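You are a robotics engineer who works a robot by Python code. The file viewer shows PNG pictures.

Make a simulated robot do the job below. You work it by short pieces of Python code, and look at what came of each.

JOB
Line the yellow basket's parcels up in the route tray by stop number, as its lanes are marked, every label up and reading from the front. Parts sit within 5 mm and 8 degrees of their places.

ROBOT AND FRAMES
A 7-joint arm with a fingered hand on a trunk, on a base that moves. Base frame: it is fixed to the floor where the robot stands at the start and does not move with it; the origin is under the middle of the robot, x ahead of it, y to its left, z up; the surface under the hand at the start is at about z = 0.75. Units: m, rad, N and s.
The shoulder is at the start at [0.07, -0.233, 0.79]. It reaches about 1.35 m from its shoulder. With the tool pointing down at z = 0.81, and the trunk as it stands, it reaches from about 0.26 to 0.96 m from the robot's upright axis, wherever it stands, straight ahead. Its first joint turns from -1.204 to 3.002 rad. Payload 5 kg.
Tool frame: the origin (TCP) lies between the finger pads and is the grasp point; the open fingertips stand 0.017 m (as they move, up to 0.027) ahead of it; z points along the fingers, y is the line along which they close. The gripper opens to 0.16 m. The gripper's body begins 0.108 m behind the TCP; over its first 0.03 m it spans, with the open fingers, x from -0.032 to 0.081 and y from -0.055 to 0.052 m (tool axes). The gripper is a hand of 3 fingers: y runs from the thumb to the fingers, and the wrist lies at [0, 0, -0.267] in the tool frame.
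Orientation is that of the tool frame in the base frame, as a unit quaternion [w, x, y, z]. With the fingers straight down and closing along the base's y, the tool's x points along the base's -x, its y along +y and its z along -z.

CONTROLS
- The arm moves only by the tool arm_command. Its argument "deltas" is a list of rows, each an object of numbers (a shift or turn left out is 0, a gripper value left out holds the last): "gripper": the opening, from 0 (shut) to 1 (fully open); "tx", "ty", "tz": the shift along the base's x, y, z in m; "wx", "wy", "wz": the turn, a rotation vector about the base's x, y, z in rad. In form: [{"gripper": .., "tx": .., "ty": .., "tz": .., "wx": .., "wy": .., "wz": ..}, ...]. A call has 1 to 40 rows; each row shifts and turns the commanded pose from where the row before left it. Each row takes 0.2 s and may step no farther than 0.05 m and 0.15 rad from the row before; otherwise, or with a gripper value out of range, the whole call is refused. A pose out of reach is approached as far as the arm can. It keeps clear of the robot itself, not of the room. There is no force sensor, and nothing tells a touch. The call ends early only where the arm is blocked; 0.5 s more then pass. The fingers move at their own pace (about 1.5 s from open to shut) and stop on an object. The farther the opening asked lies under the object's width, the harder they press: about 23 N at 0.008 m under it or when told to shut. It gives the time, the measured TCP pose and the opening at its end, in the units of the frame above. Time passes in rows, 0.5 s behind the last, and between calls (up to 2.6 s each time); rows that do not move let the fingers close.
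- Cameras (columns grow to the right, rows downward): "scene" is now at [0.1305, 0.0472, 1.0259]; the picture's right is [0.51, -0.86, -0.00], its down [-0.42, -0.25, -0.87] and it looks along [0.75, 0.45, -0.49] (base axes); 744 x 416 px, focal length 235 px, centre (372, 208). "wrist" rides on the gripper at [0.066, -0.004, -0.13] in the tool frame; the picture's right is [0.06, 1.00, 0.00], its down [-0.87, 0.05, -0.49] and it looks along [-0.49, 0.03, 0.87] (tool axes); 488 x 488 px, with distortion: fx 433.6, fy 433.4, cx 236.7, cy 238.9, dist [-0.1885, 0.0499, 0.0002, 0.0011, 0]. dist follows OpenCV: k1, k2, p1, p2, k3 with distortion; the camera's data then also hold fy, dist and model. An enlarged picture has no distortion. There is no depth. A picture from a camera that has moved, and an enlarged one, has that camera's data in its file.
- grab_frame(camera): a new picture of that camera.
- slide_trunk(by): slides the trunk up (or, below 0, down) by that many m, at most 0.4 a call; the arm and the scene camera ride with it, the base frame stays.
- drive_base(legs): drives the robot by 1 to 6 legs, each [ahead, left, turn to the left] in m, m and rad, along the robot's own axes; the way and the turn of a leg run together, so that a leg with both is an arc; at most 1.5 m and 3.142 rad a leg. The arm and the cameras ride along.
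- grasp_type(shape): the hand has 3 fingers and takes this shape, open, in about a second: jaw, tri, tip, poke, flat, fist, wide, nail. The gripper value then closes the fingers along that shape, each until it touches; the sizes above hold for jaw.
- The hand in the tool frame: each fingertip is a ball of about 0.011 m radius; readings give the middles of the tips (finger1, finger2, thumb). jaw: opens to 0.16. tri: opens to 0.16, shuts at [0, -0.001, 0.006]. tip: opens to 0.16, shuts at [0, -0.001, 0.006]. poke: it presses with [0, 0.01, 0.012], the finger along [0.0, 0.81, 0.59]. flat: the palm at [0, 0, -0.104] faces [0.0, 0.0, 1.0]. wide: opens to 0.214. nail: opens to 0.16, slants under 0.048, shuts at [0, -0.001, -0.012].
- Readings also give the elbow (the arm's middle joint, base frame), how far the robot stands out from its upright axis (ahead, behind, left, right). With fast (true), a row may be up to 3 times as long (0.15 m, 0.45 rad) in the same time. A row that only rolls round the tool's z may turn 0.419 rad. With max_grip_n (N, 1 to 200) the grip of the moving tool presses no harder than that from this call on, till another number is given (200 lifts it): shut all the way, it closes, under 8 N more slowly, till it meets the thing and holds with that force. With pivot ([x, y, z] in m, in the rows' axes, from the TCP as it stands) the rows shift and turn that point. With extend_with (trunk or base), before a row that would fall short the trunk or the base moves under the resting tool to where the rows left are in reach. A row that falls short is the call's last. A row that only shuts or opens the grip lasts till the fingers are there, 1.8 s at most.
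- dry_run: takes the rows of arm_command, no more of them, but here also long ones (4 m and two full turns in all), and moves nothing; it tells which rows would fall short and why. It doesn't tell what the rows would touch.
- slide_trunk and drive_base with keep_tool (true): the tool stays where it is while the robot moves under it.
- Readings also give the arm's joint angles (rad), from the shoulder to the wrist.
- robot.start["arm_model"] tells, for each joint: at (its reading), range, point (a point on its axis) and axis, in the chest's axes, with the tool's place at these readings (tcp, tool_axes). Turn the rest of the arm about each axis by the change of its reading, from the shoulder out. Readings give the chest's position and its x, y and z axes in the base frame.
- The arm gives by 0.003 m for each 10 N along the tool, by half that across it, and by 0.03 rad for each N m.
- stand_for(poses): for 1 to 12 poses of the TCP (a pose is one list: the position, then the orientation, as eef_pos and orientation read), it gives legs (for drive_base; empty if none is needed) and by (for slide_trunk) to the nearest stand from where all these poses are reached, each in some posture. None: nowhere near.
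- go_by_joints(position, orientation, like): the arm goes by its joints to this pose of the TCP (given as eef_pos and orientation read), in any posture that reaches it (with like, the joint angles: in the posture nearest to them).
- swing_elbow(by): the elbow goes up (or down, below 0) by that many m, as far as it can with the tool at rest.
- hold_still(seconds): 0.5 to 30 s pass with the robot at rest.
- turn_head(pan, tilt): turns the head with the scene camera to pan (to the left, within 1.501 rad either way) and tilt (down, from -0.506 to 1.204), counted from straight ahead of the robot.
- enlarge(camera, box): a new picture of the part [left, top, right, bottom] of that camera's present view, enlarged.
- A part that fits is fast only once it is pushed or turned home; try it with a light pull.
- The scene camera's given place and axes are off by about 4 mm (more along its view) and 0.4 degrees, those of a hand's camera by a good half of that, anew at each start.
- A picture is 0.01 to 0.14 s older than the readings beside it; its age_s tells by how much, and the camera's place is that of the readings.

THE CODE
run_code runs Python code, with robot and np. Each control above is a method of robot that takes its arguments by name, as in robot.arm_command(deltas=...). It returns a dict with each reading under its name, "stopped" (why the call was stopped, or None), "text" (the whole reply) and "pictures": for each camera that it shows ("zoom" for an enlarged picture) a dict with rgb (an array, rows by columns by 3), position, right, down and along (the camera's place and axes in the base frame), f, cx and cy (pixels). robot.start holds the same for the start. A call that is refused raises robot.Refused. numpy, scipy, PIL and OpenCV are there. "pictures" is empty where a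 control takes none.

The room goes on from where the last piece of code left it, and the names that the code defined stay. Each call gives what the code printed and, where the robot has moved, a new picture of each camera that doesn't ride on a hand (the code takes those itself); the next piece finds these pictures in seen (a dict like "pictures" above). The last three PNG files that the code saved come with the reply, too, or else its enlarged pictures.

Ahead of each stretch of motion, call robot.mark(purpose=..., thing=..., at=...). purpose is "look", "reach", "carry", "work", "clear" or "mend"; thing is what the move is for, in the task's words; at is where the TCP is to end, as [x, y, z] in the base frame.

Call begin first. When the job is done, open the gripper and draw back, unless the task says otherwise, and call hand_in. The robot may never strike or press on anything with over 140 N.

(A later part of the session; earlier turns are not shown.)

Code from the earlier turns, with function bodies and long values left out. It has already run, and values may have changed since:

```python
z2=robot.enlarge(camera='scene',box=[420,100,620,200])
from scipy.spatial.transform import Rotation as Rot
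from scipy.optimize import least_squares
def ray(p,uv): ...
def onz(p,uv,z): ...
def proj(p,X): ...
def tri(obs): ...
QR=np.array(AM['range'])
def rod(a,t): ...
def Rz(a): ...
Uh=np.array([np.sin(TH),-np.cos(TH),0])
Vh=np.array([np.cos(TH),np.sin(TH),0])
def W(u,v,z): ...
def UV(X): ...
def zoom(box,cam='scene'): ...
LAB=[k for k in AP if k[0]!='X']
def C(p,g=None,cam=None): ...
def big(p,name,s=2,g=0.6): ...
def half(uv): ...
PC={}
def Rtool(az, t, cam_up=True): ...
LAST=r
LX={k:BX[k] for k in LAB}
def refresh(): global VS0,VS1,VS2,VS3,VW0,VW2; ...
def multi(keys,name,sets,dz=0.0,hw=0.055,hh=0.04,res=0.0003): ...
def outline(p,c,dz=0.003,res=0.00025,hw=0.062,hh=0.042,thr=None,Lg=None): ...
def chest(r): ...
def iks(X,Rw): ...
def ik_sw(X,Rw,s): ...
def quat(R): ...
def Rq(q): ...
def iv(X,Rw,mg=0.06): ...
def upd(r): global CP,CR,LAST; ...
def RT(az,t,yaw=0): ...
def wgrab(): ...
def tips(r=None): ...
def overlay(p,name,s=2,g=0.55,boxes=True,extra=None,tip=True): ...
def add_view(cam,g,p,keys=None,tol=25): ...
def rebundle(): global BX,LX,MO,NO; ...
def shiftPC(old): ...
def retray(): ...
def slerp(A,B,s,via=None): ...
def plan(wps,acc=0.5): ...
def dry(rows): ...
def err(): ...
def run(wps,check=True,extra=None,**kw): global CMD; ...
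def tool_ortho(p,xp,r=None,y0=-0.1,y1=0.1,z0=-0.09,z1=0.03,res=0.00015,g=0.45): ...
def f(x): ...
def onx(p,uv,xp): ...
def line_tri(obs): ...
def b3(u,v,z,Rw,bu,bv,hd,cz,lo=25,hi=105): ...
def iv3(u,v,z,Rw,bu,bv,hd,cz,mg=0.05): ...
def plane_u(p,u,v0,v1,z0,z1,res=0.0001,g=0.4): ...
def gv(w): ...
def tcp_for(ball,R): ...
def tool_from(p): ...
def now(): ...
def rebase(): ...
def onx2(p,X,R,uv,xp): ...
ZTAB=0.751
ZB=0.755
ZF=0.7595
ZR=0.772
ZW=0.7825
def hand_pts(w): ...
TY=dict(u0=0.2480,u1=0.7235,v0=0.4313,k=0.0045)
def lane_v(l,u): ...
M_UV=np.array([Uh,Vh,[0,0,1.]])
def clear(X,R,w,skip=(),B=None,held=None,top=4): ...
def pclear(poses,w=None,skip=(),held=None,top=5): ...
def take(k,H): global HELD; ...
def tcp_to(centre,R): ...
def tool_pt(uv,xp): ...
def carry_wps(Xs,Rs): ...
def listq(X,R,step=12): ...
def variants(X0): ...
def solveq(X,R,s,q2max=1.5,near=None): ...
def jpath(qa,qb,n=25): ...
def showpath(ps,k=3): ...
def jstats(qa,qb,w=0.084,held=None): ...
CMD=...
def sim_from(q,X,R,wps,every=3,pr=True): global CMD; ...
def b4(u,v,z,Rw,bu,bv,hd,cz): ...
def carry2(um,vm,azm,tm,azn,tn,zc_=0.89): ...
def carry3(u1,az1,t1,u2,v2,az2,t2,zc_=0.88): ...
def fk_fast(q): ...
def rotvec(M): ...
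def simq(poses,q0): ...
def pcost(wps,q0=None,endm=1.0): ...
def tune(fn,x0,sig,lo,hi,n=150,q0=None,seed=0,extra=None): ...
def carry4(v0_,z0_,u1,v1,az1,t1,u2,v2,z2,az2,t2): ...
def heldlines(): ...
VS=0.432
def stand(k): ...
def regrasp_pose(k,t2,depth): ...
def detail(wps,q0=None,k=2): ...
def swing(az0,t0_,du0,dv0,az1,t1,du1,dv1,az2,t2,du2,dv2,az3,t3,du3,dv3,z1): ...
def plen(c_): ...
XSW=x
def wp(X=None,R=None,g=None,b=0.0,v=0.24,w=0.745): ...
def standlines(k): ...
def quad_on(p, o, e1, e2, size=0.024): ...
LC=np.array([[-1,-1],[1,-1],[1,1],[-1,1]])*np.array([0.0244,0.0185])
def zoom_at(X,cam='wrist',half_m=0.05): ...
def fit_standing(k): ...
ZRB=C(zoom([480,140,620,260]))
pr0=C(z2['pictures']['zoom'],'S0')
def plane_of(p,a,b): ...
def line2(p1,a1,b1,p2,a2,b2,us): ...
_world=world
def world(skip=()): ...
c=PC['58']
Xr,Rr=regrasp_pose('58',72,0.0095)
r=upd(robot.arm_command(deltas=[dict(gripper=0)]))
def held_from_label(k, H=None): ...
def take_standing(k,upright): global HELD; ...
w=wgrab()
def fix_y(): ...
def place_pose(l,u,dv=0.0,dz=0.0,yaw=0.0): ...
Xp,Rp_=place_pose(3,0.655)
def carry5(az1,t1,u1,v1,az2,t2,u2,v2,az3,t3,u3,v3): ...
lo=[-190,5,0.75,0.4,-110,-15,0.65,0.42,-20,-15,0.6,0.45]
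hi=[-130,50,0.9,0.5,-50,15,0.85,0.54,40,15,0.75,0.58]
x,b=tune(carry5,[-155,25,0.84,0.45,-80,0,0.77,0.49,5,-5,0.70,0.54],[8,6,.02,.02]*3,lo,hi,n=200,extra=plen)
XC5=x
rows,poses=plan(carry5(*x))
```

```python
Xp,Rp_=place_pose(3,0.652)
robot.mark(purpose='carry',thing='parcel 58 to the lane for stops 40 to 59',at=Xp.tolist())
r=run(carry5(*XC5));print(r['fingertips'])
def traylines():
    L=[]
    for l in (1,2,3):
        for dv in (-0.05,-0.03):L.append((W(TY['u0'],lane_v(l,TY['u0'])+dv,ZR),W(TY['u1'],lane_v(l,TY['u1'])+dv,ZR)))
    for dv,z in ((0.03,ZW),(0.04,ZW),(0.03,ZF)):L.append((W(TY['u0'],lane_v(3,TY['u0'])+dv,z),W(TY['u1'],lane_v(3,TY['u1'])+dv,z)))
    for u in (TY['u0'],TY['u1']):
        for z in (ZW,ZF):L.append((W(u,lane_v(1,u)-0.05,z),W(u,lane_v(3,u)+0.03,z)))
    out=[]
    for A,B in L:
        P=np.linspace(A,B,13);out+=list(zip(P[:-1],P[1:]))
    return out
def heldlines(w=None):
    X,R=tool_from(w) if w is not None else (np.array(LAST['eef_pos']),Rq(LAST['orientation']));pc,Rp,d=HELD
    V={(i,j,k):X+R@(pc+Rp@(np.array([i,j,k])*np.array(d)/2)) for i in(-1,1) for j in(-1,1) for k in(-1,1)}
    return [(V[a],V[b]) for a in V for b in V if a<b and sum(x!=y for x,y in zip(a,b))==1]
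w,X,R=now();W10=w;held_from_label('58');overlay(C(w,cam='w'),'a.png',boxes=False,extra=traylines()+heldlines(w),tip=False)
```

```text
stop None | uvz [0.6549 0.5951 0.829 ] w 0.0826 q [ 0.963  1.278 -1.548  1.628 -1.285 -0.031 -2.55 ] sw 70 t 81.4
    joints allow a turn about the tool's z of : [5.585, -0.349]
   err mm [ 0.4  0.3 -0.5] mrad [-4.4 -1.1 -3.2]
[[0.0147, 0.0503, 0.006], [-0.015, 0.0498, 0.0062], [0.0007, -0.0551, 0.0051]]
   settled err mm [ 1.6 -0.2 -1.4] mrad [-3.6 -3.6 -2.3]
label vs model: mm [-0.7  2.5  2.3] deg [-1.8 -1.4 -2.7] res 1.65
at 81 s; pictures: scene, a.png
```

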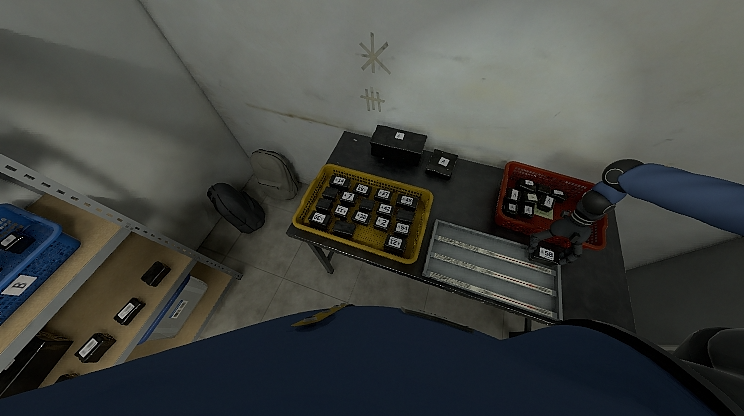

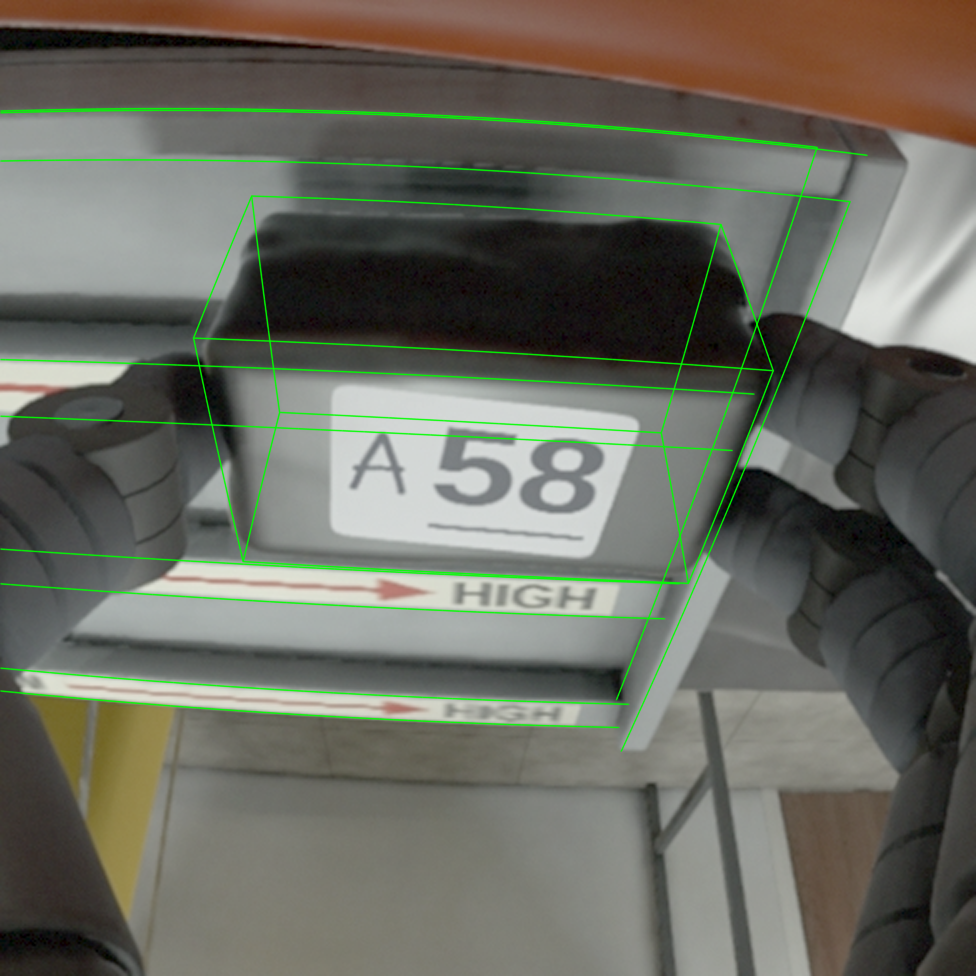

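```python
TY['u1']=0.7225
Xp2=Xp+np.array([0,0,0.001])
r=run([wp(Xp2+[0,0,0.008],v=0.07),wp(Xp2,v=0.03)])
w,X,R=now()
def put(k,X,R):
    c=PC[k];ce=UV(X+R@HELD[0])[0];e=UV(R@HELD[1][:,0])[0]
    c.update(u=ce[0],v=ce[1],z=ZF+c['H'],yaw=float(np.arctan(e[1]/e[0])),held=False,tray=True);print(k,'put at',ce,'yaw %.1f'%np.degrees(c['yaw']))
put('58',(X+np.array(LAST['eef_pos']))/2,R)
r=upd(robot.arm_command(deltas=[dict(gripper=gv(0.093))]));CMD[2]=gv(0.093);print(UV(tips()))
w=wgrab();overlay(C(w,cam='w'),'a.png',boxes=False,extra=traylines()+heldlines(w),tip=False)
```

```text
stop None | uvz [0.6552 0.5956 0.7989] w 0.0825 q [ 0.93   1.248 -1.557  1.583 -1.244 -0.037 -2.571] sw 68 t 82.5
    joints allow a turn about the tool's z of : [5.585, -0.349]
   err mm [0.7 0.7 0.4] mrad [-6.5  0.1 -0.8]
   settled err mm [ 0.3 -1.2  0.5] mrad [-5.5 -2.  -1.5]
58 put at [0.6525 0.5917 0.7819] yaw 0.2
stop None | uvz [0.6541 0.5949 0.7973] w 0.0924 q [ 0.93   1.248 -1.559  1.583 -1.244 -0.038 -2.569] sw 68 t 83.5
    joints allow a turn about the tool's z of : [5.585, -0.349]
[[0.7095 0.6072 0.7869]
 [0.7105 0.5785 0.7945]
 [0.5941 0.5936 0.7922]]
at 84 s; pictures: scene, a.png
```

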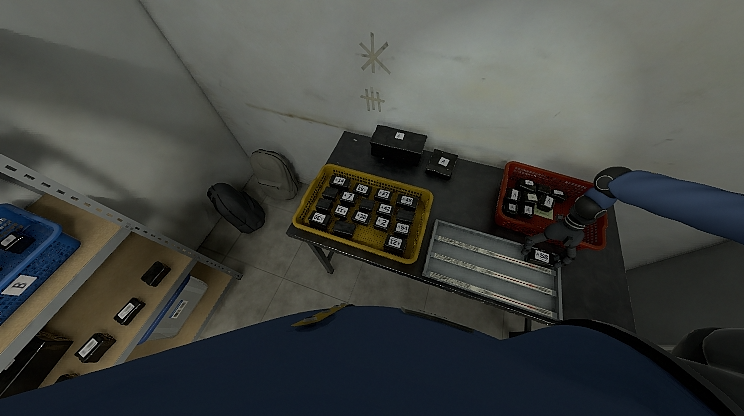

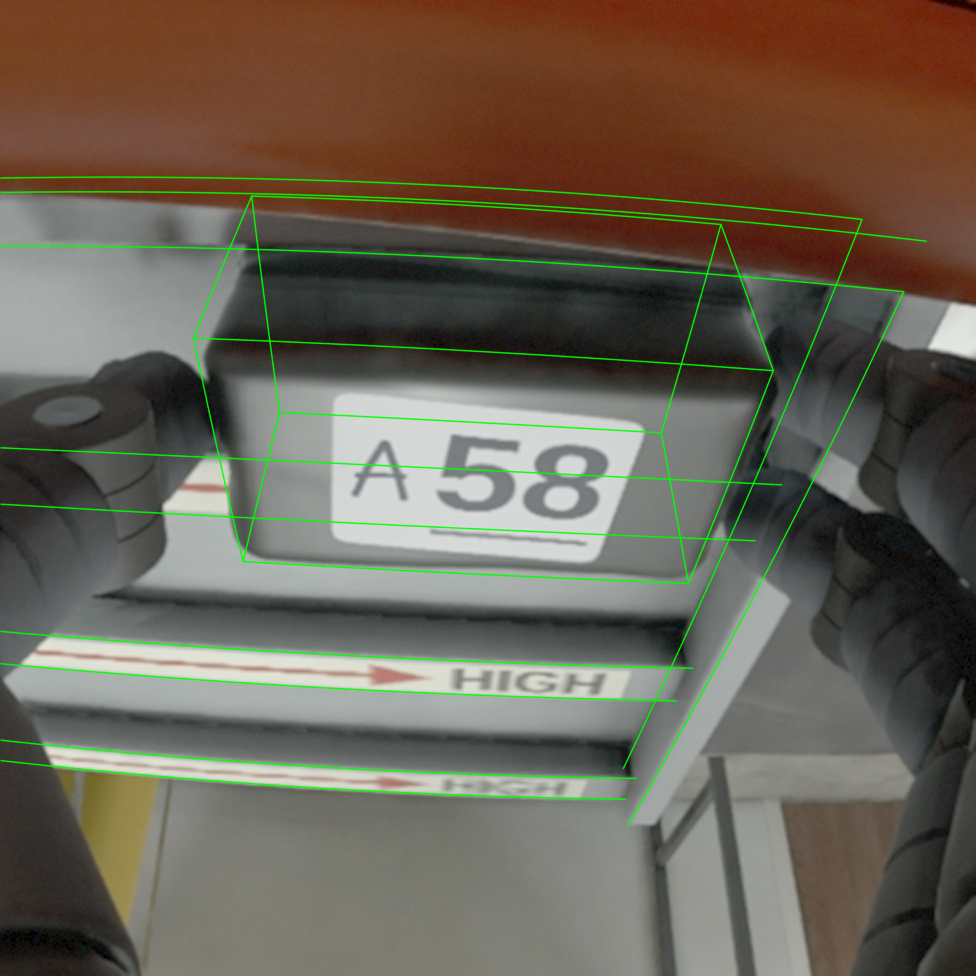

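```python
def tipT(i):return np.array(LAST['fingertips'][i])
def pose_for_tip(i,Xtip,R):return np.array(Xtip)-R@tipT(i)
Rq_=RT(90,-6,TY['k']);off=np.array(LAST['eef_pos'])-CMD[0]
A=pose_for_tip(2,W(0.5955,lane_v(3,0.6),0.7978),Rq_);B=pose_for_tip(2,W(0.6252,lane_v(3,0.63),0.7978),Rq_)
robot.mark(purpose='work',thing='slide parcel 58 to the end of its lane',at=B.tolist())
wps=[wp(A,Rq_,v=0.05,b=0.002),wp(B,v=0.035,b=-1)]
print(clear(B,Rq_,0.093,skip=('58',)))
r=run(wps);print(UV(tips()))
robot.mark(purpose='clear',thing='parcel 58',at=(B+np.array([0,0,0.08])).tolist())
r=run([wp(B-0.003*Uh+[0,0,0.004],v=0.05,b=0.002),wp(B-0.006*Uh-0.01*Vh+[0,0,0.08],v=0.15)])
PC['58']['u']=0.679
w,X,R=now();overlay(C(w,cam='w'),'a.png',extra=traylines(),tip=False)
```

```text
[(4.7, 'sidewall', 'f1'), (11.2, 'backwall', 'f1'), (25.2, 'rail3', 'f2'), (26.0, 'trayfloor', 'f1')]
stop None | uvz [0.6845 0.5946 0.8027] w 0.0966 q [ 0.864  1.382 -1.546  1.723 -1.012 -0.162 -2.595] sw 64 t 85.6
    joints allow a turn about the tool's z of : [5.585, -0.349]
   err mm [-0.7  2.1 -0.2] mrad [-6.   3.6 -1.5]
[[0.7462 0.6082 0.795 ]
 [0.7417 0.5791 0.7978]
 [0.6226 0.594  0.7976]]
stop None | uvz [0.6784 0.5843 0.8825] w 0.0933 q [ 0.918  1.468 -1.482  1.859 -1.136 -0.155 -2.531] sw 68 t 87.1
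    joints allow a turn about the tool's z of : [5.411, -0.349]
   err mm [-0.8  1.8 -0.4] mrad [-5.7 -0.9 -1.3]
   settled err mm [ 1.1  0.7 -0.3] mrad [-4.5  0.5 -0.8]
at 87 s; pictures: scene, a.png
```

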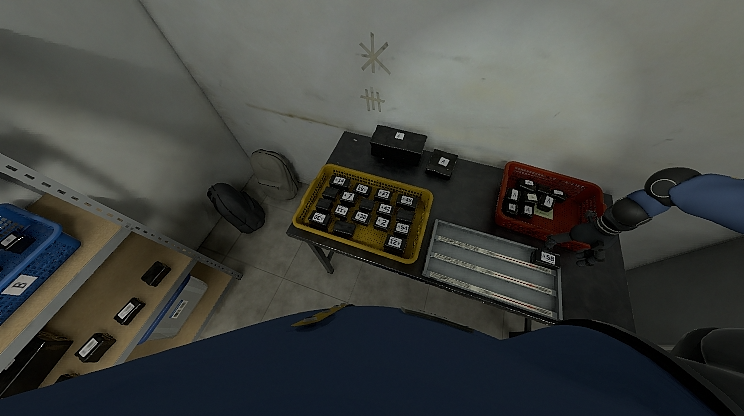

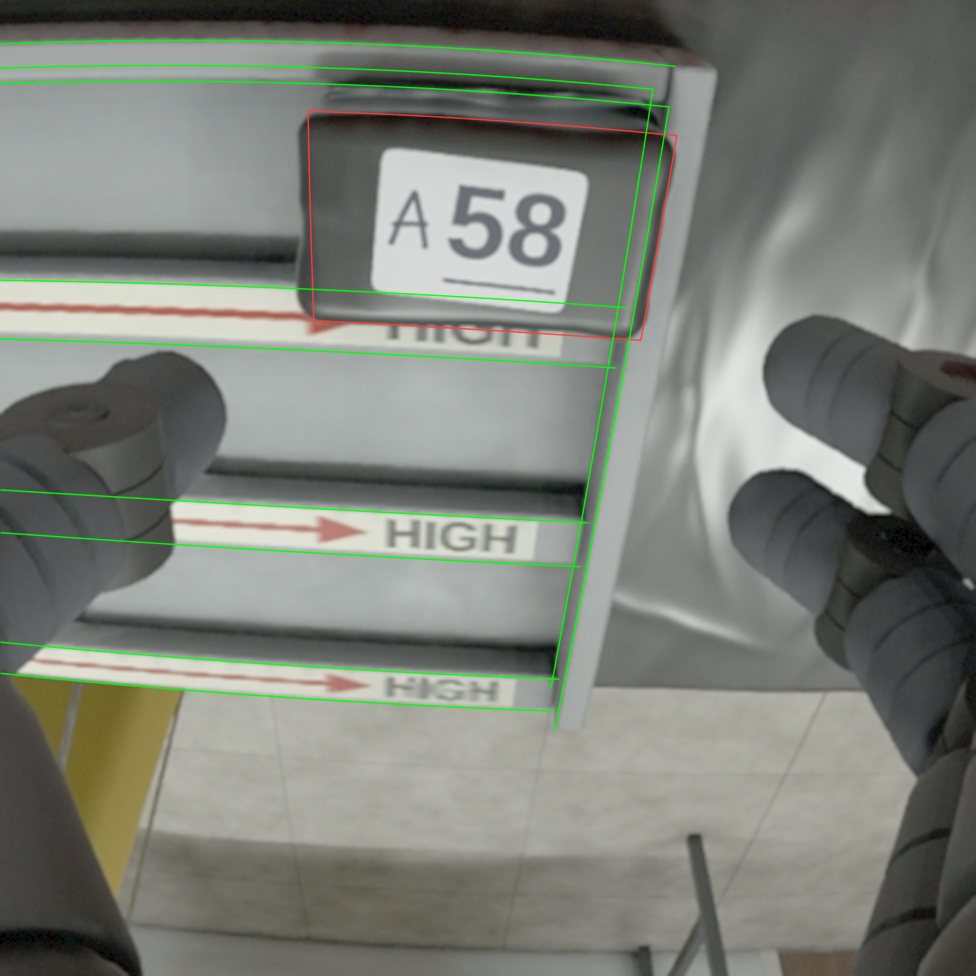

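```python
PC['58'].update(u=0.6775,L=0.0875)
for k in LAB:
    L=UV(LX[k]);c=PC[k];d=(L[1]-L[0]+L[2]-L[3])/2;c['lskew']=float(np.arctan2(d[1],d[0]))-c['yaw'];c['loff']=Rz(-c['yaw'])[:2,:2]@(L.mean(0)[:2]-[c['u'],c['v']])
def label_pose(p,k):
    c=PC[k];e1=Rz(c['yaw'])@Uh;e2=Rz(c['yaw'])@Vh;o=W(c['u'],c['v'],c['z']);q=quad_on(p,o,e1,e2)
    if q is None:return None
    def f(x):return (proj(p,W(x[0],x[1],c['z'])+np.outer(LC[:,0],Rz(x[2])@Uh)+np.outer(LC[:,1],Rz(x[2])@Vh))-q).ravel()
    s=least_squares(f,[c['u'],c['v'],c['yaw']]);return s.x,np.abs(s.fun).max()
def track(p,keys=None,apply=0.0015,ref=True):
    out={}
    for k in (keys or [k for k in PC if 'loff' in PC[k] and not PC[k].get('held')]):
        r=label_pose(p,k)
        if r is None or r[1]>3:continue
        c=PC[k];x=r[0];yaw=x[2]-c['lskew'];ce=x[:2]-Rz(yaw)[:2,:2]@c['loff'];out[k]=np.r_[ce-[c['u'],c['v']],yaw-c['yaw']]
    if not out:return out
    m=np.median(np.array(list(out.values())),0)*(1 if ref and len(out)>=3 else 0);m[2]=0
    print('common',np.round(m[:2]*1000,1),{k:(np.round((d-m)[:2]*1000,1).tolist(),round(np.degrees(d[2]),1)) for k,d in out.items()})
    for k,d in out.items():
        d=d-m
        if apply is not None and (np.hypot(*d[:2])>apply or abs(d[2])>0.02):PC[k]['u']+=d[0];PC[k]['v']+=d[1];PC[k]['yaw']+=d[2];print('  moved',k)
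    return out
def basket_view():return C(zoom([300,165,436,262]))
zb_=basket_view();track(zb_)
c=PC['Xe'];Rg=RT(90,-18,c['yaw']);e2=Rz(c['yaw'])@Vh
Xg=tcp_for(W(c['u']+0.0015,c['v'],c['z']-0.0086)+0.002*e2,Rg);print(clear(Xg,Rg,0.095,top=6))
Xpre=Xg+np.array([0,0,0.05])
wps=[wp(W(0.45,0.53,0.89),RT(90,-10),g=gv(0.096),b=0.05),wp(W(c['u']+0.03,c['v'],0.88),Rg,b=0.04),wp(Xpre,v=0.15)]
print(pcost(wps)[:5],pclear(plan(wps)[1]))
robot.mark(purpose='reach',thing='thin label-down parcel, front row',at=Xg.tolist())
r=run(wps);print(UV(tips()))
w,X,R=now();overlay(C(w,cam='w'),'a.png')
```

```text
common [0.3 0.4] {'14': ([0.0, -0.2], np.float64(0.3)), '51': ([0.1, -0.2], np.float64(0.5)), '27': ([0.1, -0.0], np.float64(0.3)), '45': ([-0.1, -0.1], np.float64(0.2)), '7': ([-0.0, -0.0], np.float64(0.0)), '42': ([0.1, -0.0], np.float64(0.0)), '11': ([-0.1, 0.0], np.float64(0.3)), '38': ([0.1, 0.1], np.float64(0.1)), '2': ([-0.0, 0.0], np.float64(-0.1)), '54': ([-0.0, 0.1], np.float64(0.2)), '30': ([-0.0, 0.2], np.float64(0.0)), '21': ([2.2, 0.1], np.float64(0.4))}
  moved 21
[(-6.9, '30', 'thm'), (-0.9, '38', 'f1'), (1.6, 'Xe', 'th'), (1.8, 'bfloor', 'f1'), (5.8, 'table', 'f1'), (21.7, '11', 'th')]
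(np.float64(3.4283200104997977), 21, np.float64(0.10039605127872875), np.float64(0.00017881195446195028), array([ 1.0879,  0.1122, -1.6412,  1.4533, -1.4053, -0.1497, -1.6167])) [(13.6, '30', 'th', 20), (28.7, 'Xe', 'f1', 20), (29.1, '38', 'f1', 20), (41.2, 'rimF', 'f2', 20), (41.8, 'rimR', 'f1', 12)]
stop None | uvz [-0.1281  0.4666  0.8281] w 0.0958 q [ 1.271  0.086 -1.923  1.508 -1.159  0.04  -1.517] sw 83 t 92.4
    joints allow a turn about the tool's z of : [4.538, -1.745]
   err mm [-0.4  0.4 -0.1] mrad [-5.8 -0.6 -1.4]
[[-0.0702  0.4826  0.8175]
 [-0.0697  0.4535  0.8266]
 [-0.1872  0.4613  0.8232]]
   settled err mm [ 0.3  1.2 -1.4] mrad [-5.3 -1.  -3. ]
at 92 s; pictures: scene, a.png
```

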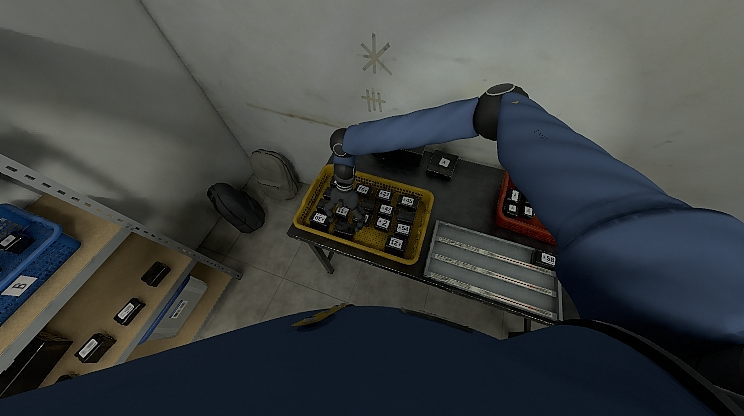

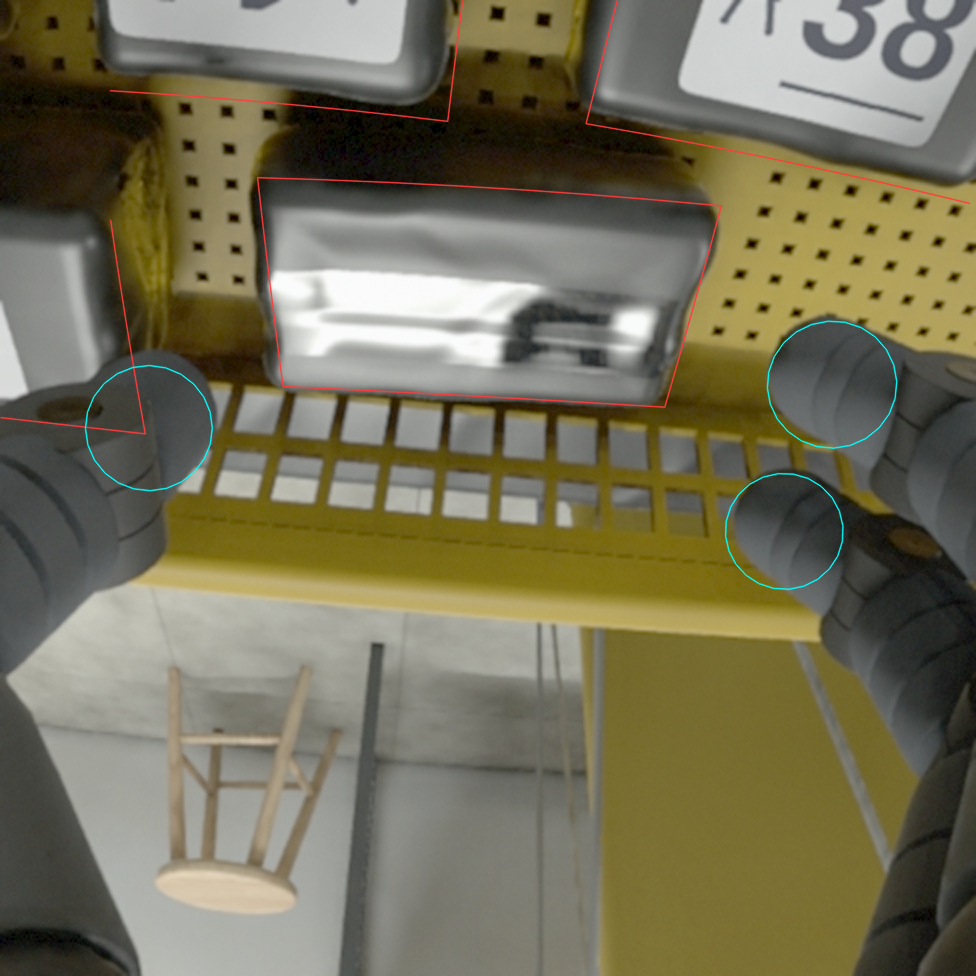

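```python
Xg=Xg-0.0012*Uh+np.array([0,0,0.0005])
zt=0.7724+0.0005
wps=[wp(Xg+[0,0,0.801-zt],v=0.08,b=0.002),wp(Xg-0.0105*Uh+[0,0,0.7985-zt],v=0.03),wp(Xg+[0,0,0.7935-zt],v=0.04,b=0.002),wp(Xg,v=0.05)]
r=run(wps);print(r['fingertips']);print(UV(tips()))
w,X,R=now();overlay(C(w,cam='w'),'a.png',tip=False)
```

```text
stop None | uvz [-0.1281  0.4662  0.7778] w 0.0956 q [ 1.22   0.063 -1.957  1.424 -1.119  0.024 -1.571] sw 82 t 94.6
    joints allow a turn about the tool's z of : [4.712, -1.745]
   err mm [ 0.8 -0.  -0.9] mrad [-5.8 -0.6 -1.4]
[[0.0151, 0.0588, 0.0062], [-0.0154, 0.0575, 0.0067], [0.0, -0.0593, 0.0052]]
[[-0.0702  0.4822  0.7672]
 [-0.0697  0.4531  0.7763]
 [-0.1872  0.4608  0.7729]]
   settled err mm [ 1.1  0.6 -1.7] mrad [-5.5 -1.4 -2.9]
at 95 s; pictures: scene, a.png
```

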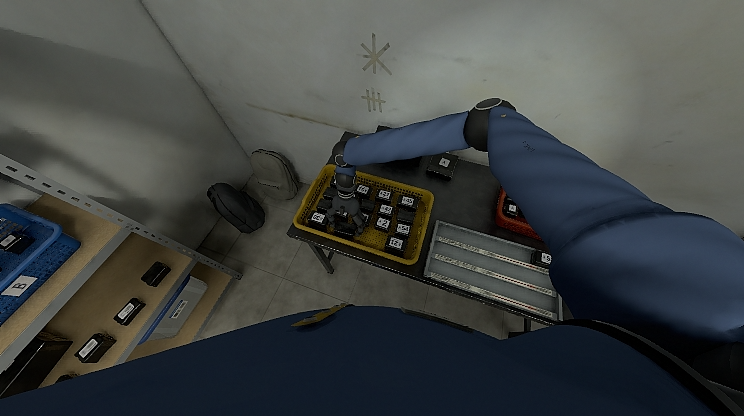

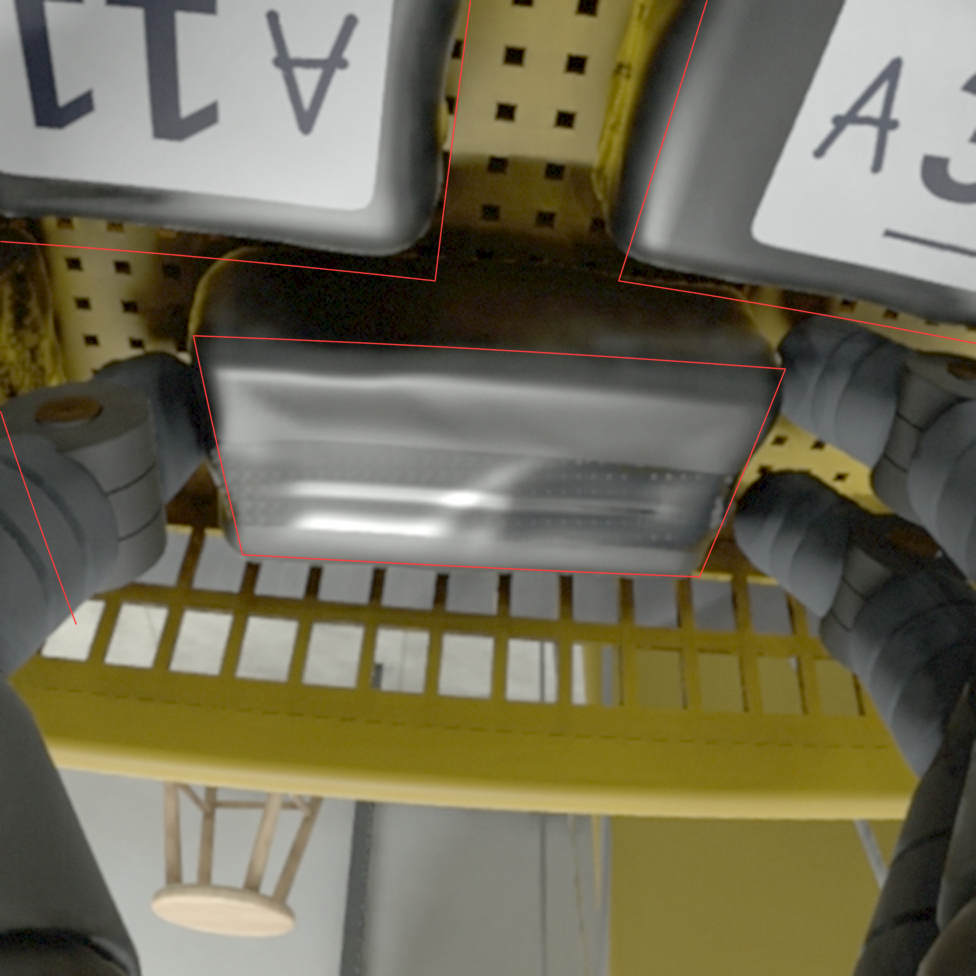

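```python
def close():
    r=upd(robot.arm_command(deltas=[dict(gripper=0)]));CMD[2]=0;print(r['fingertips']);return r
def pose_now():
    w=wgrab();X,R=tool_from(w);return w,(X+np.array(LAST['eef_pos']))/2,slerp(R,Rq(LAST['orientation']),0.3)
def take(k,H=None,floor=None):
    global HELD
    c=PC[k];w,X,R=pose_now();H=H or c.get('H') or c['z']-(floor or ZB)
    Rp=Rz(c['yaw'])@M_UV.T;pc=R.T@(W(c['u'],c['v'],c['z']-H/2)-X);Rr=R.T@Rp
    # the closing fingers square the parcel up about the tool's z
    ax=0 if abs(Rr[1,0])>0.7 else 1;a=Rr[:,ax]*np.sign(Rr[1,ax]);Rr=rod(np.cross(a,[0,1,0])/max(np.linalg.norm(np.cross(a,[0,1,0])),1e-9),np.arccos(np.clip(a[1],-1,1))*0.5)@Rr
    HELD=(pc,Rr,(c['L'],0.054,H));c['held']=True;c['H']=H;fix_y();print('held',HELD[0]);return w
close();w=take('Xe');overlay(C(w,cam='w'),'a.png',boxes=False,tip=False,extra=heldlines(w))
def stand_pose(us):
    # label (parcel's -z) faces +u, camera side up
    s=np.sign(HELD[1][0,1]);e2=np.array([0,0,s]);e3=-Uh;Rp=np.c_[np.cross(e2,e3),e2,e3];R=Rp@HELD[1].T
    return W(us,VS,ZTAB+0.027+0.0003)-R@HELD[0],R
VS=0.435
Xs,Rs=stand_pose(0.885);print(UV(Xs),UV(Rs[:,2]),np.degrees(np.arccos(-Rs[2,2])),clear(Xs,Rs,0.087,held=HELD),iv(Xs,Rs))
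def carry6(v0_,az0,u1,v1,az1,t1,u2,v2,z2,az2,t2):
    X0=CMD[0];u0,v0,_=UV(X0)[0]
    return [wp(X0+[0,0,0.035],v=0.08),wp(W(u0,v0,0.885),b=0.04),wp(W(0.33,v0_,0.885),Rtool(az0,0),b=0.05),wp(W(u1,v1,0.88),Rtool(az1,t1),b=0.05),wp(W(u2,v2,z2),Rtool(az2,t2),b=0.03),wp(Xs+[0,0,0.035],Rs,b=0.01),wp(Xs+[0,0,0.008],v=0.1),wp(Xs,v=0.03)]
LO6=[0.44,-10,0.55,0.42,0,0,0.85,0.42,0.825,0,40];HI6=[0.56,80,0.85,0.54,90,50,0.96,0.53,0.88,80,75];SG6=[.03,10,.04,.03,12,8,.02,.02,.01,6,5]
x,b=tune(carry6,[0.49,60,0.6,0.48,55,15,0.93,0.50,0.835,28,70],SG6,LO6,HI6,n=220,extra=plen);print(x,b[:5]);XC6=x
rows,poses=plan(carry6(*x));print(dry(rows),pclear(poses[3:],w=0.087,held=HELD))
```

```text
stop None | uvz [-0.1281  0.4662  0.7778] w 0.0874 q [ 1.22   0.061 -1.957  1.424 -1.121  0.024 -1.569] sw 82 t 95.7
    joints allow a turn about the tool's z of : [4.712, -1.745]
[[0.0151, 0.0534, 0.0061], [-0.0147, 0.0538, 0.0064], [-0.0005, -0.0558, 0.005]]
held [-0.0009 -0.0011  0.0102]
[[0.8756 0.4339 0.7824]] [[ 0.9494 -0.0004 -0.3141]] 71.69160018441599 [(0.3, 'table', 'held'), (9.3, 'sidewall', 'palm'), (23.5, 'rail1', 'palm'), (23.6, 'rail2', 'palm')] 32-87,156-215
[ 0.479  38.9393  0.6136  0.5022 60.1909  2.5853  0.8724  0.4928  0.825  28.     74.3601] (np.float64(8.811921001652795), 36, np.float64(0.3277357653240712), np.float64(0.00018934945345070605), array([ 0.0107,  1.1736, -1.2182,  1.6782,  0.7002, -1.9089, -2.5233]))
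None [(0.3, 'table', 'held', 32), (9.3, 'sidewall', 'palm', 32), (23.5, 'rail1', 'palm', 32), (23.6, 'rail2', 'palm', 32), (31.7, 'trayfloor', 'palm', 32)]
at 96 s; pictures: scene, a.png
```

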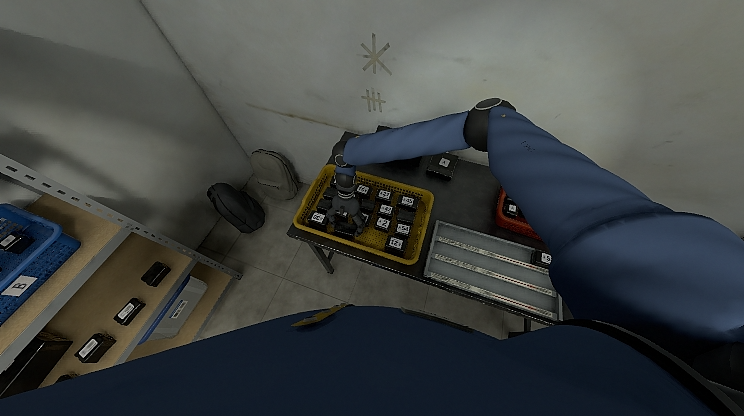

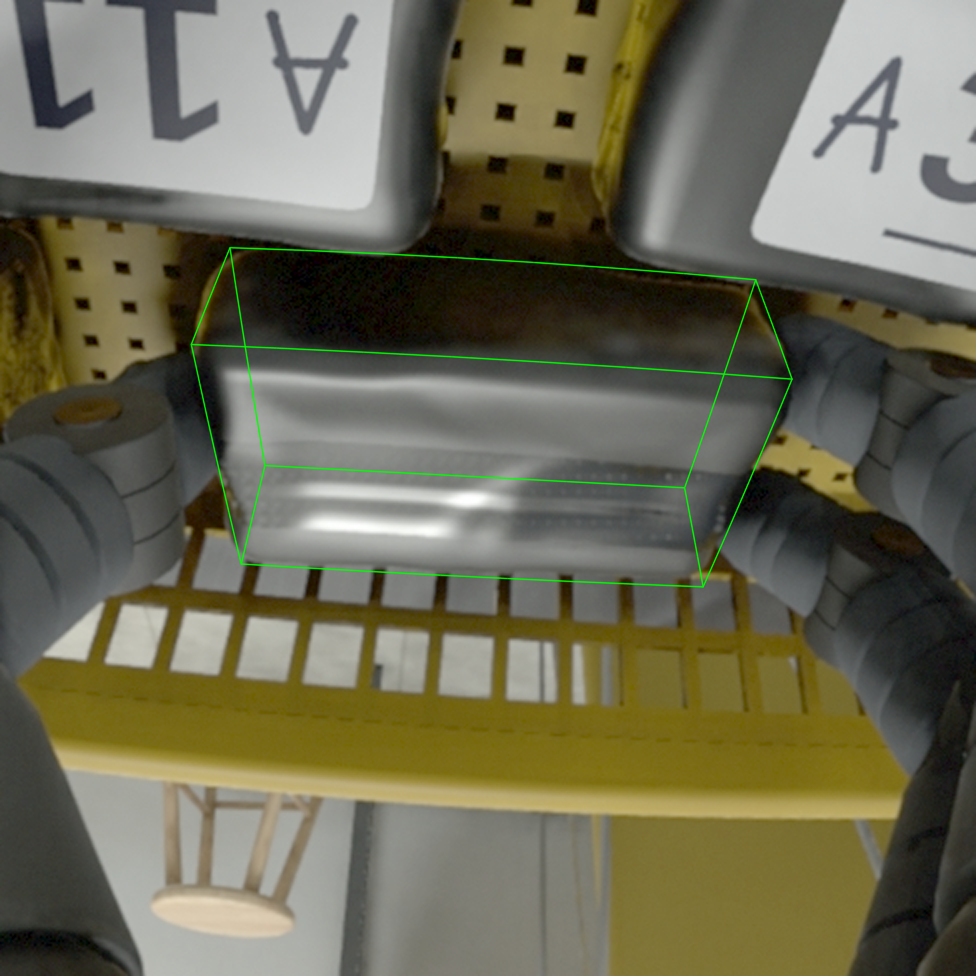

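```python
robot.mark(purpose='carry',thing='label-down parcel, stood on its side to turn it over',at=Xs.tolist())
r=run(carry6(*XC6));print(r['fingertips'])
w,X,R=now();overlay(C(w,cam='w'),'a.png',boxes=False,tip=False,extra=heldlines(w),g=0.45)
track(basket_view())
```

```text
stop None | uvz [0.8757 0.4339 0.7831] w 0.0868 q [-0.173  1.154 -0.925  1.71   0.394 -1.899 -2.344] sw 48 t 104.8
    joints allow a turn about the tool's z of : [5.76, -1.571]
   err mm [0.  0.  0.7] mrad [-4.  -2.6 -0. ]
[[0.0147, 0.0539, 0.0067], [-0.0157, 0.0529, 0.0067], [-0.0005, -0.0558, 0.005]]
   settled err mm [ 0.6 -0.5 -0.7] mrad [-3.4 -1.6 -2.1]
common [0.3 0.4] {'14': ([0.1, -0.2], np.float64(0.1)), '51': ([0.0, -0.2], np.float64(0.6)), '27': ([0.1, -0.0], np.float64(0.2)), '45': ([-0.1, -0.1], np.float64(0.2)), '7': ([-0.0, -0.0], np.float64(0.1)), '42': ([0.1, -0.0], np.float64(0.1)), '11': ([-0.0, 0.1], np.float64(0.3)), '38': ([0.0, 0.1], np.float64(-0.0)), '2': ([-0.0, 0.0], np.float64(-0.1)), '54': ([0.0, 0.1], np.float64(0.2)), '30': ([-8.3, 0.5], np.float64(0.2)), '21': ([-0.0, 0.0], np.float64(0.1))}
  moved 30
at 105 s; pictures: scene, a.png
```

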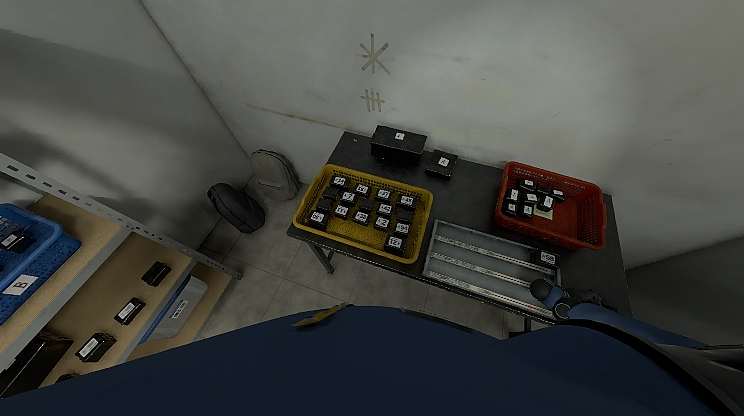

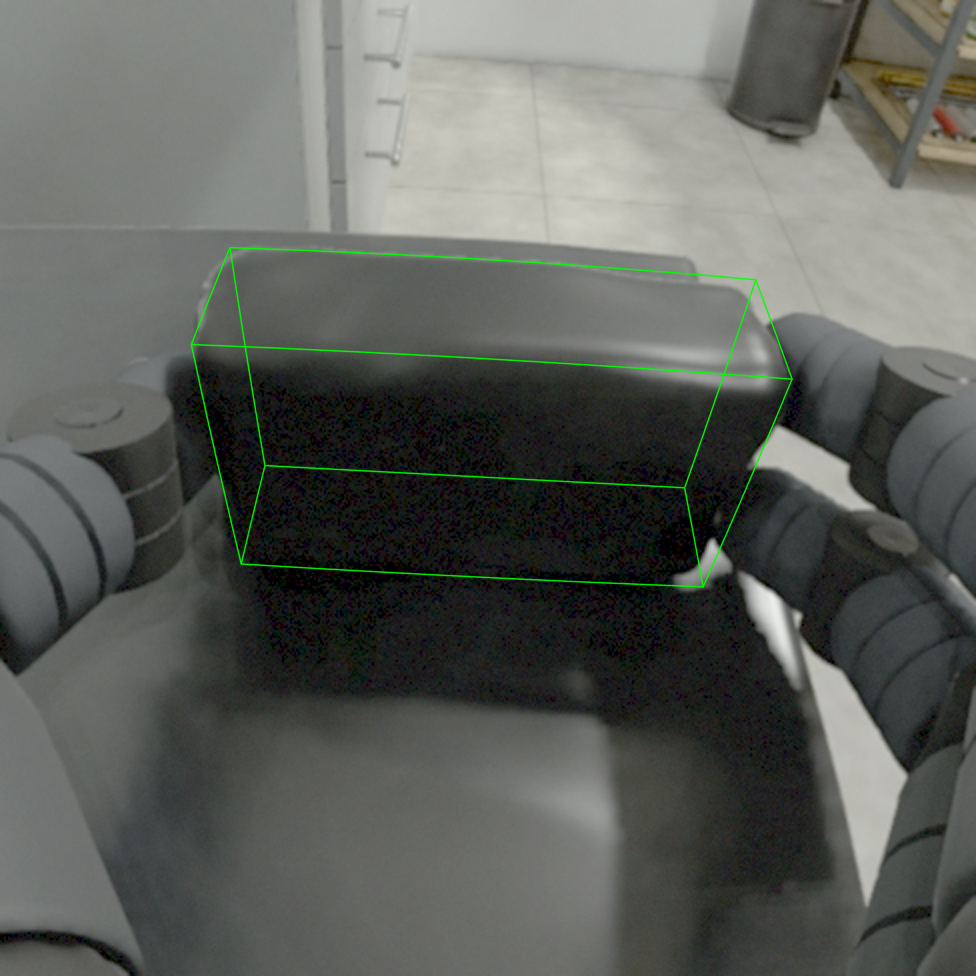

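```python
def stand(k):
    c=PC[k];w,X,R=pose_now();ce=UV(X+R@HELD[0])[0]
    c.update(u=ce[0],v=ce[1],z=ZTAB+0.054,a=c['H']/2,b=c['L']/2,yaw=0.0,held=False);print(k,'stands at',ce)
def opento(wd):
    r=upd(robot.arm_command(deltas=[dict(gripper=gv(wd))]));CMD[2]=gv(wd);return r
LOS=[0,55,-.05,-.05,-30,15,-.08,-.08,-110,-25,-.15,-.08,-200,10,-.15,-.08,0.85];HIS=[30,74,.08,.09,50,50,.1,.1,-50,10,.05,.1,-150,55,.05,.1,0.88]
SGS=[4,4,.02,.02,10,6,.02,.02,10,6,.02,.02,8,6,.02,.02,.01]
def do_swing(k,t2,depth,n=150):
    global Xr,Rr,XSW
    Xr,Rr=regrasp_pose(k,t2,depth)
    def ex(c_):
        o=simq([(Xr+[0,0,d],Rr,0) for d in np.linspace(0.07,0,6)],c_[4]);m=np.minimum(o[-1][0]-QR[:,0],QR[:,1]-o[-1][0])
        return plen(c_)+100*o[-1][2]+10*np.maximum(0.1-m,0).sum()+(3 if c_[1]>40 else 0)
    x,b=tune(swing,XSW,np.array(SGS)*0.7,LOS,HIS,n=n,extra=ex);print(np.round(x,3),b[:5])
    rows,poses=plan(swing(*x));cl=pclear(poses[3:],w=CMD[2]*0.16);print(cl)
    assert b[3]<0.002 and b[2]<0.5 and cl[0][0]>8
    robot.mark(purpose='reach',thing='standing parcel, from its label side',at=Xr.tolist())
    r=run(swing(*x));XSW=x
    w,X,R=now();x,p=fit_standing(k);overlay(C(w,cam='w'),'a.png',boxes=False,tip=False,extra=standlines(k));big(p,'b.png',s=1);return x
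PC['Xe']['L']=0.091
stand('Xe');robot.mark(purpose='clear',thing='standing parcel',at=(CMD[0]+[0,0,0.06]).tolist());opento(0.110)
xl=do_swing('Xe',74,0.0085)
```

```text
Xe stands at [0.8853 0.4347 0.7783]
stop None | uvz [0.8757 0.4339 0.7833] w 0.1074 q [-0.173  1.154 -0.925  1.71   0.394 -1.899 -2.344] sw 48 t 106.2
    joints allow a turn about the tool's z of : [5.76, -1.571]
[  14.181   74.       0.023   -0.012   34.24    42.377    0.011   -0.034  -85.337   -8.652   -0.085    0.024 -152.045   20.187   -0.06    -0.006    0.859] (np.float64(5.602270227349516), 40, np.float64(0.29698678447588), np.float64(0.00027391665797231663), array([-0.0102,  1.3247, -1.1868,  0.8152, -0.3033,  1.744 ,  1.665 ]))
[(24.7, 'Xe', 'f2', 36), (57.5, 'sidewall', 'f2', 17), (69.7, 'table', 'f2', 11), (74.4, 'rail2', 'f2', 18), (76.1, 'rail1', 'f1', 18)]
stop None | uvz [0.896  0.4339 0.8508] w 0.1077 q [ 0.194  1.318 -1.433  0.782 -0.606  1.78   1.351] sw 22 t 116.0
    joints allow a turn about the tool's z of : [1.92, -5.934]
   err mm [ 0.4 -0.8  0.1] mrad [ 3.8 -6.4 -3.6]
   settled err mm [ 1.2 -1.5  0.1] mrad [ 3.6 -6.  -1.6]
label centre [0.9008 0.4342 0.7761] yaw 0.4 roll -2.9 res 1.25 expected [0.8983 0.4347 0.778 ]
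at 116 s; pictures: scene, a.png, b.png
```

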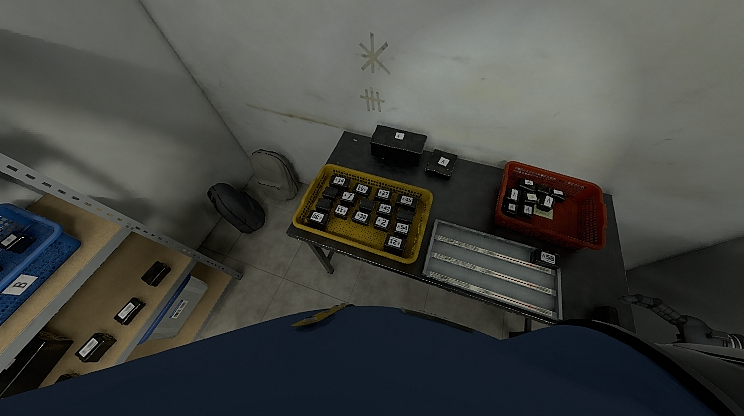

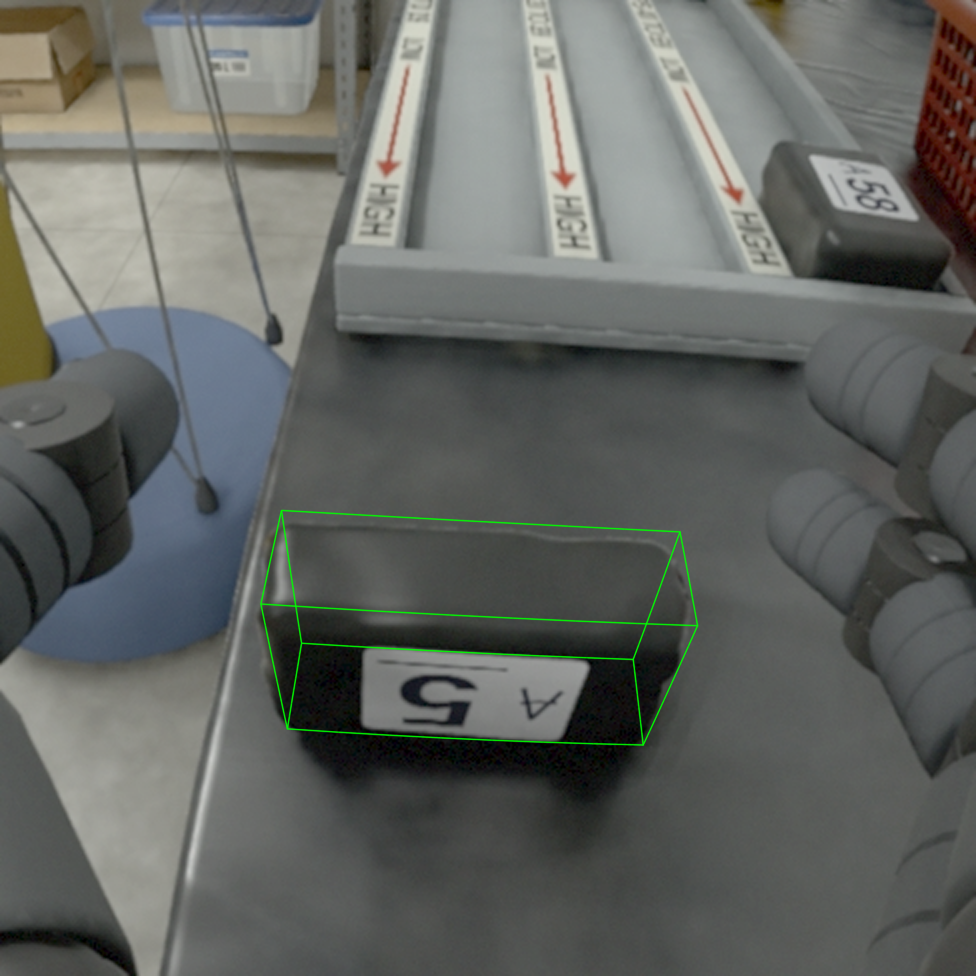

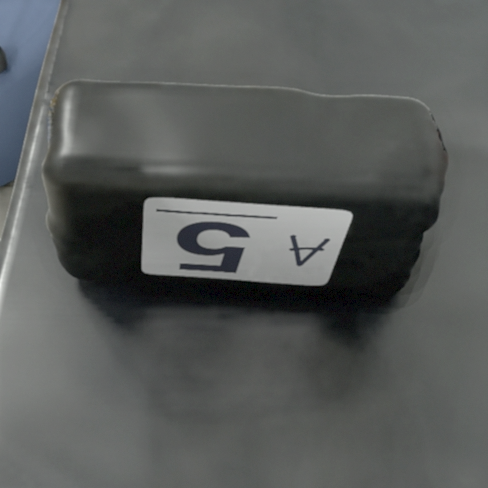

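```python
c=PC['58'];o=W(c['u'],c['v'],c['z'])
pa=zoom_at(o,'wrist');pb=zoom_at(o,'scene')
qa=quad_on(pa,o,Uh,Vh);qb=quad_on(pb,o,Uh,Vh)
P=np.array([tri([(pa,a),(pb,b)])[0] for a,b in zip(qa,qb)]);print(UV(P),UV(P).mean(0),[tri([(pa,a),(pb,b)])[1][0] for a,b in zip(qa,qb)],c)
# holes of the basket floor: top rim height from S1 (low) and present view
big(pa,'a.png',s=1);big(pb,'b.png',s=1)
```

```text
[[0.6517 0.5739 0.8048]
 [0.7004 0.5711 0.8044]
 [0.7025 0.6075 0.8045]
 [0.6541 0.6105 0.8046]] [0.6772 0.5908 0.8046] [0.00019450815211524727, 0.0002641516864076608, 0.00014749578324741106, 0.00011895405478501959] {'u': 0.6775, 'v': np.float64(0.5917244125581436), 'z': np.float64(0.8012695384745052), 'yaw': 0.0029867363164462982, 'L': 0.0875, 'held': False, 'H': np.float64(0.04176953847450526), 'tray': True}
at 116 s; pictures: a.png, b.png
```

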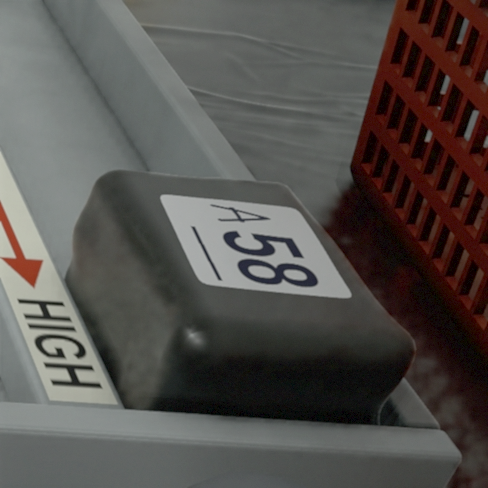

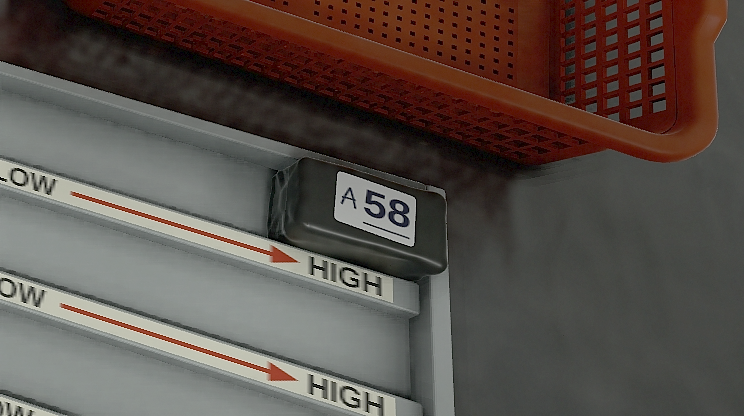

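```python
ZB=0.7535
PC['58'].update(z=0.8045,H=0.045,v=0.5913,lskew=np.radians(-3.6),loff=np.array([-0.0003,-0.0005]))
for k in ('Xa','Xb','Xc','Xd'):PC[k]['H']=PC[k]['z']-ZB+0.001
def regrasp(k,new,xl,H,t2,depth,upright):
    global Xr,Rr
    PC[new]=PC.pop(k);c=PC[new];c['H']=H;c['a']=H/2;c['u']=xl[0]-0.0005-H/2;c['v']=(c['v']+xl[1])/2;c['yaw']=xl[3]*0.5
    Xr,Rr=regrasp_pose(new,t2,depth);print(clear(Xr,Rr,CMD[2]*0.16-0.003))
    r=run([wp(Xr+[0,0,0.02],Rr,v=0.12),wp(Xr,v=0.05)],extra=[dict(gripper=0)]);CMD[2]=0;print(r['fingertips'])
    global HELD
    w,X,R=pose_now();n=Rz(c['yaw'])@Uh;up=np.array([0,0,1.])*(1 if upright else -1);Rp=np.c_[np.cross(up,n),up,n]
    HELD=(R.T@(W(c['u'],c['v'],ZTAB+0.027)-X),R.T@Rp,(c['L'],0.054,H));fix_y();c['held']=True;c.pop('a');c.pop('b');print(HELD[0])
    x=held_from_label(new)
    if x is not None:c['lskew']=float(x[5]);c['loff']=x[:2].copy()
    overlay(C(w,cam='w'),'a.png',boxes=False,tip=False,extra=heldlines(w))
regrasp('Xe','5',xl,0.0285,74,0.0088,False)
Xp,Rp_=place_pose(1,0.366,dv=-0.0005);print(UV(Xp),UV(Rp_[:,2]),UV(Rp_[:,0]),clear(Xp,Rp_,0.097,held=HELD,top=6))
def carry7(az1,t1,u1,v1,az2,t2,u2,v2):
    return [wp(CMD[0]+[0,0,0.05],b=0.02,v=0.12),wp(W(u1,v1,0.865),Rtool(az1,t1),b=0.03),wp(W(u2,v2,0.87),Rtool(az2,t2),b=0.03),wp(Xp+[0,0,0.06],Rp_,b=0.02),wp(Xp+[0,0,0.022],v=0.1)]
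LO7=[-190,5,0.65,0.4,-150,-15,0.45,0.40];HI7=[-130,60,0.9,0.52,-60,30,0.7,0.54];SG7=[8,6,.03,.02]*2
x,b=tune(carry7,[-160,40,0.78,0.45,-110,0,0.58,0.45],SG7,LO7,HI7,n=150,extra=plen);print(x,b[:5]);XC7=x
rows,poses=plan(carry7(*x));print(dry(rows),pclear(poses[2:],w=0.088,held=HELD))
```

```text
[(2.6, 'table', 'f2'), (7.4, '5', 'f2'), (131.9, 'red', 'f1m'), (143.0, 'sidewall', 'f1')]
stop None | uvz [0.898 0.435 0.78 ] w 0.0865 q [ 0.209  1.122 -1.508  0.476 -0.456  1.899  1.457] sw 19 t 119.9
    joints allow a turn about the tool's z of : [1.571, -5.411]
   err mm [ 0.7  0.5 -0.7] mrad [-0.2 -2.9  0.8]
[[0.0153, 0.0532, 0.0054], [-0.015, 0.0535, 0.006], [0.0004, -0.0567, 0.0055]]
[ 0.0017 -0.0017  0.0117]
label vs model: mm [-0.9  2.4 -0.9] deg [ 0.1  0.4 -2.8] res 0.43
[[0.3643 0.4287 0.7855]] [[-0.0013  0.2768 -0.9609]] [[ 0.0036 -0.9609 -0.2768]] [(0.0, 'trayfloor', 'held'), (2.5, 'rail1', 'held'), (3.5, 'rail2', 'held'), (8.5, 'table', 'held'), (37.9, 'sidewall', 'f1'), (76.5, 'rimR', 'f2m')]
[-158.3284   45.1514    0.8041    0.4415 -125.432     4.3938    0.6132    0.4417] (np.float64(4.560827276549504), 21, np.float64(0.22114203816539257), np.float64(0.00026322174292715735), array([ 0.683 ,  1.0673, -1.6123,  2.2804, -0.9573, -1.1055,  1.1451]))
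None [(10.3, 'rail1', 'held', 18), (10.7, 'rail2', 'held', 18), (22.0, 'trayfloor', 'held', 18), (30.5, 'table', 'held', 18), (45.4, 'sidewall', 'held', 7)]
at 120 s; pictures: scene, a.png
```

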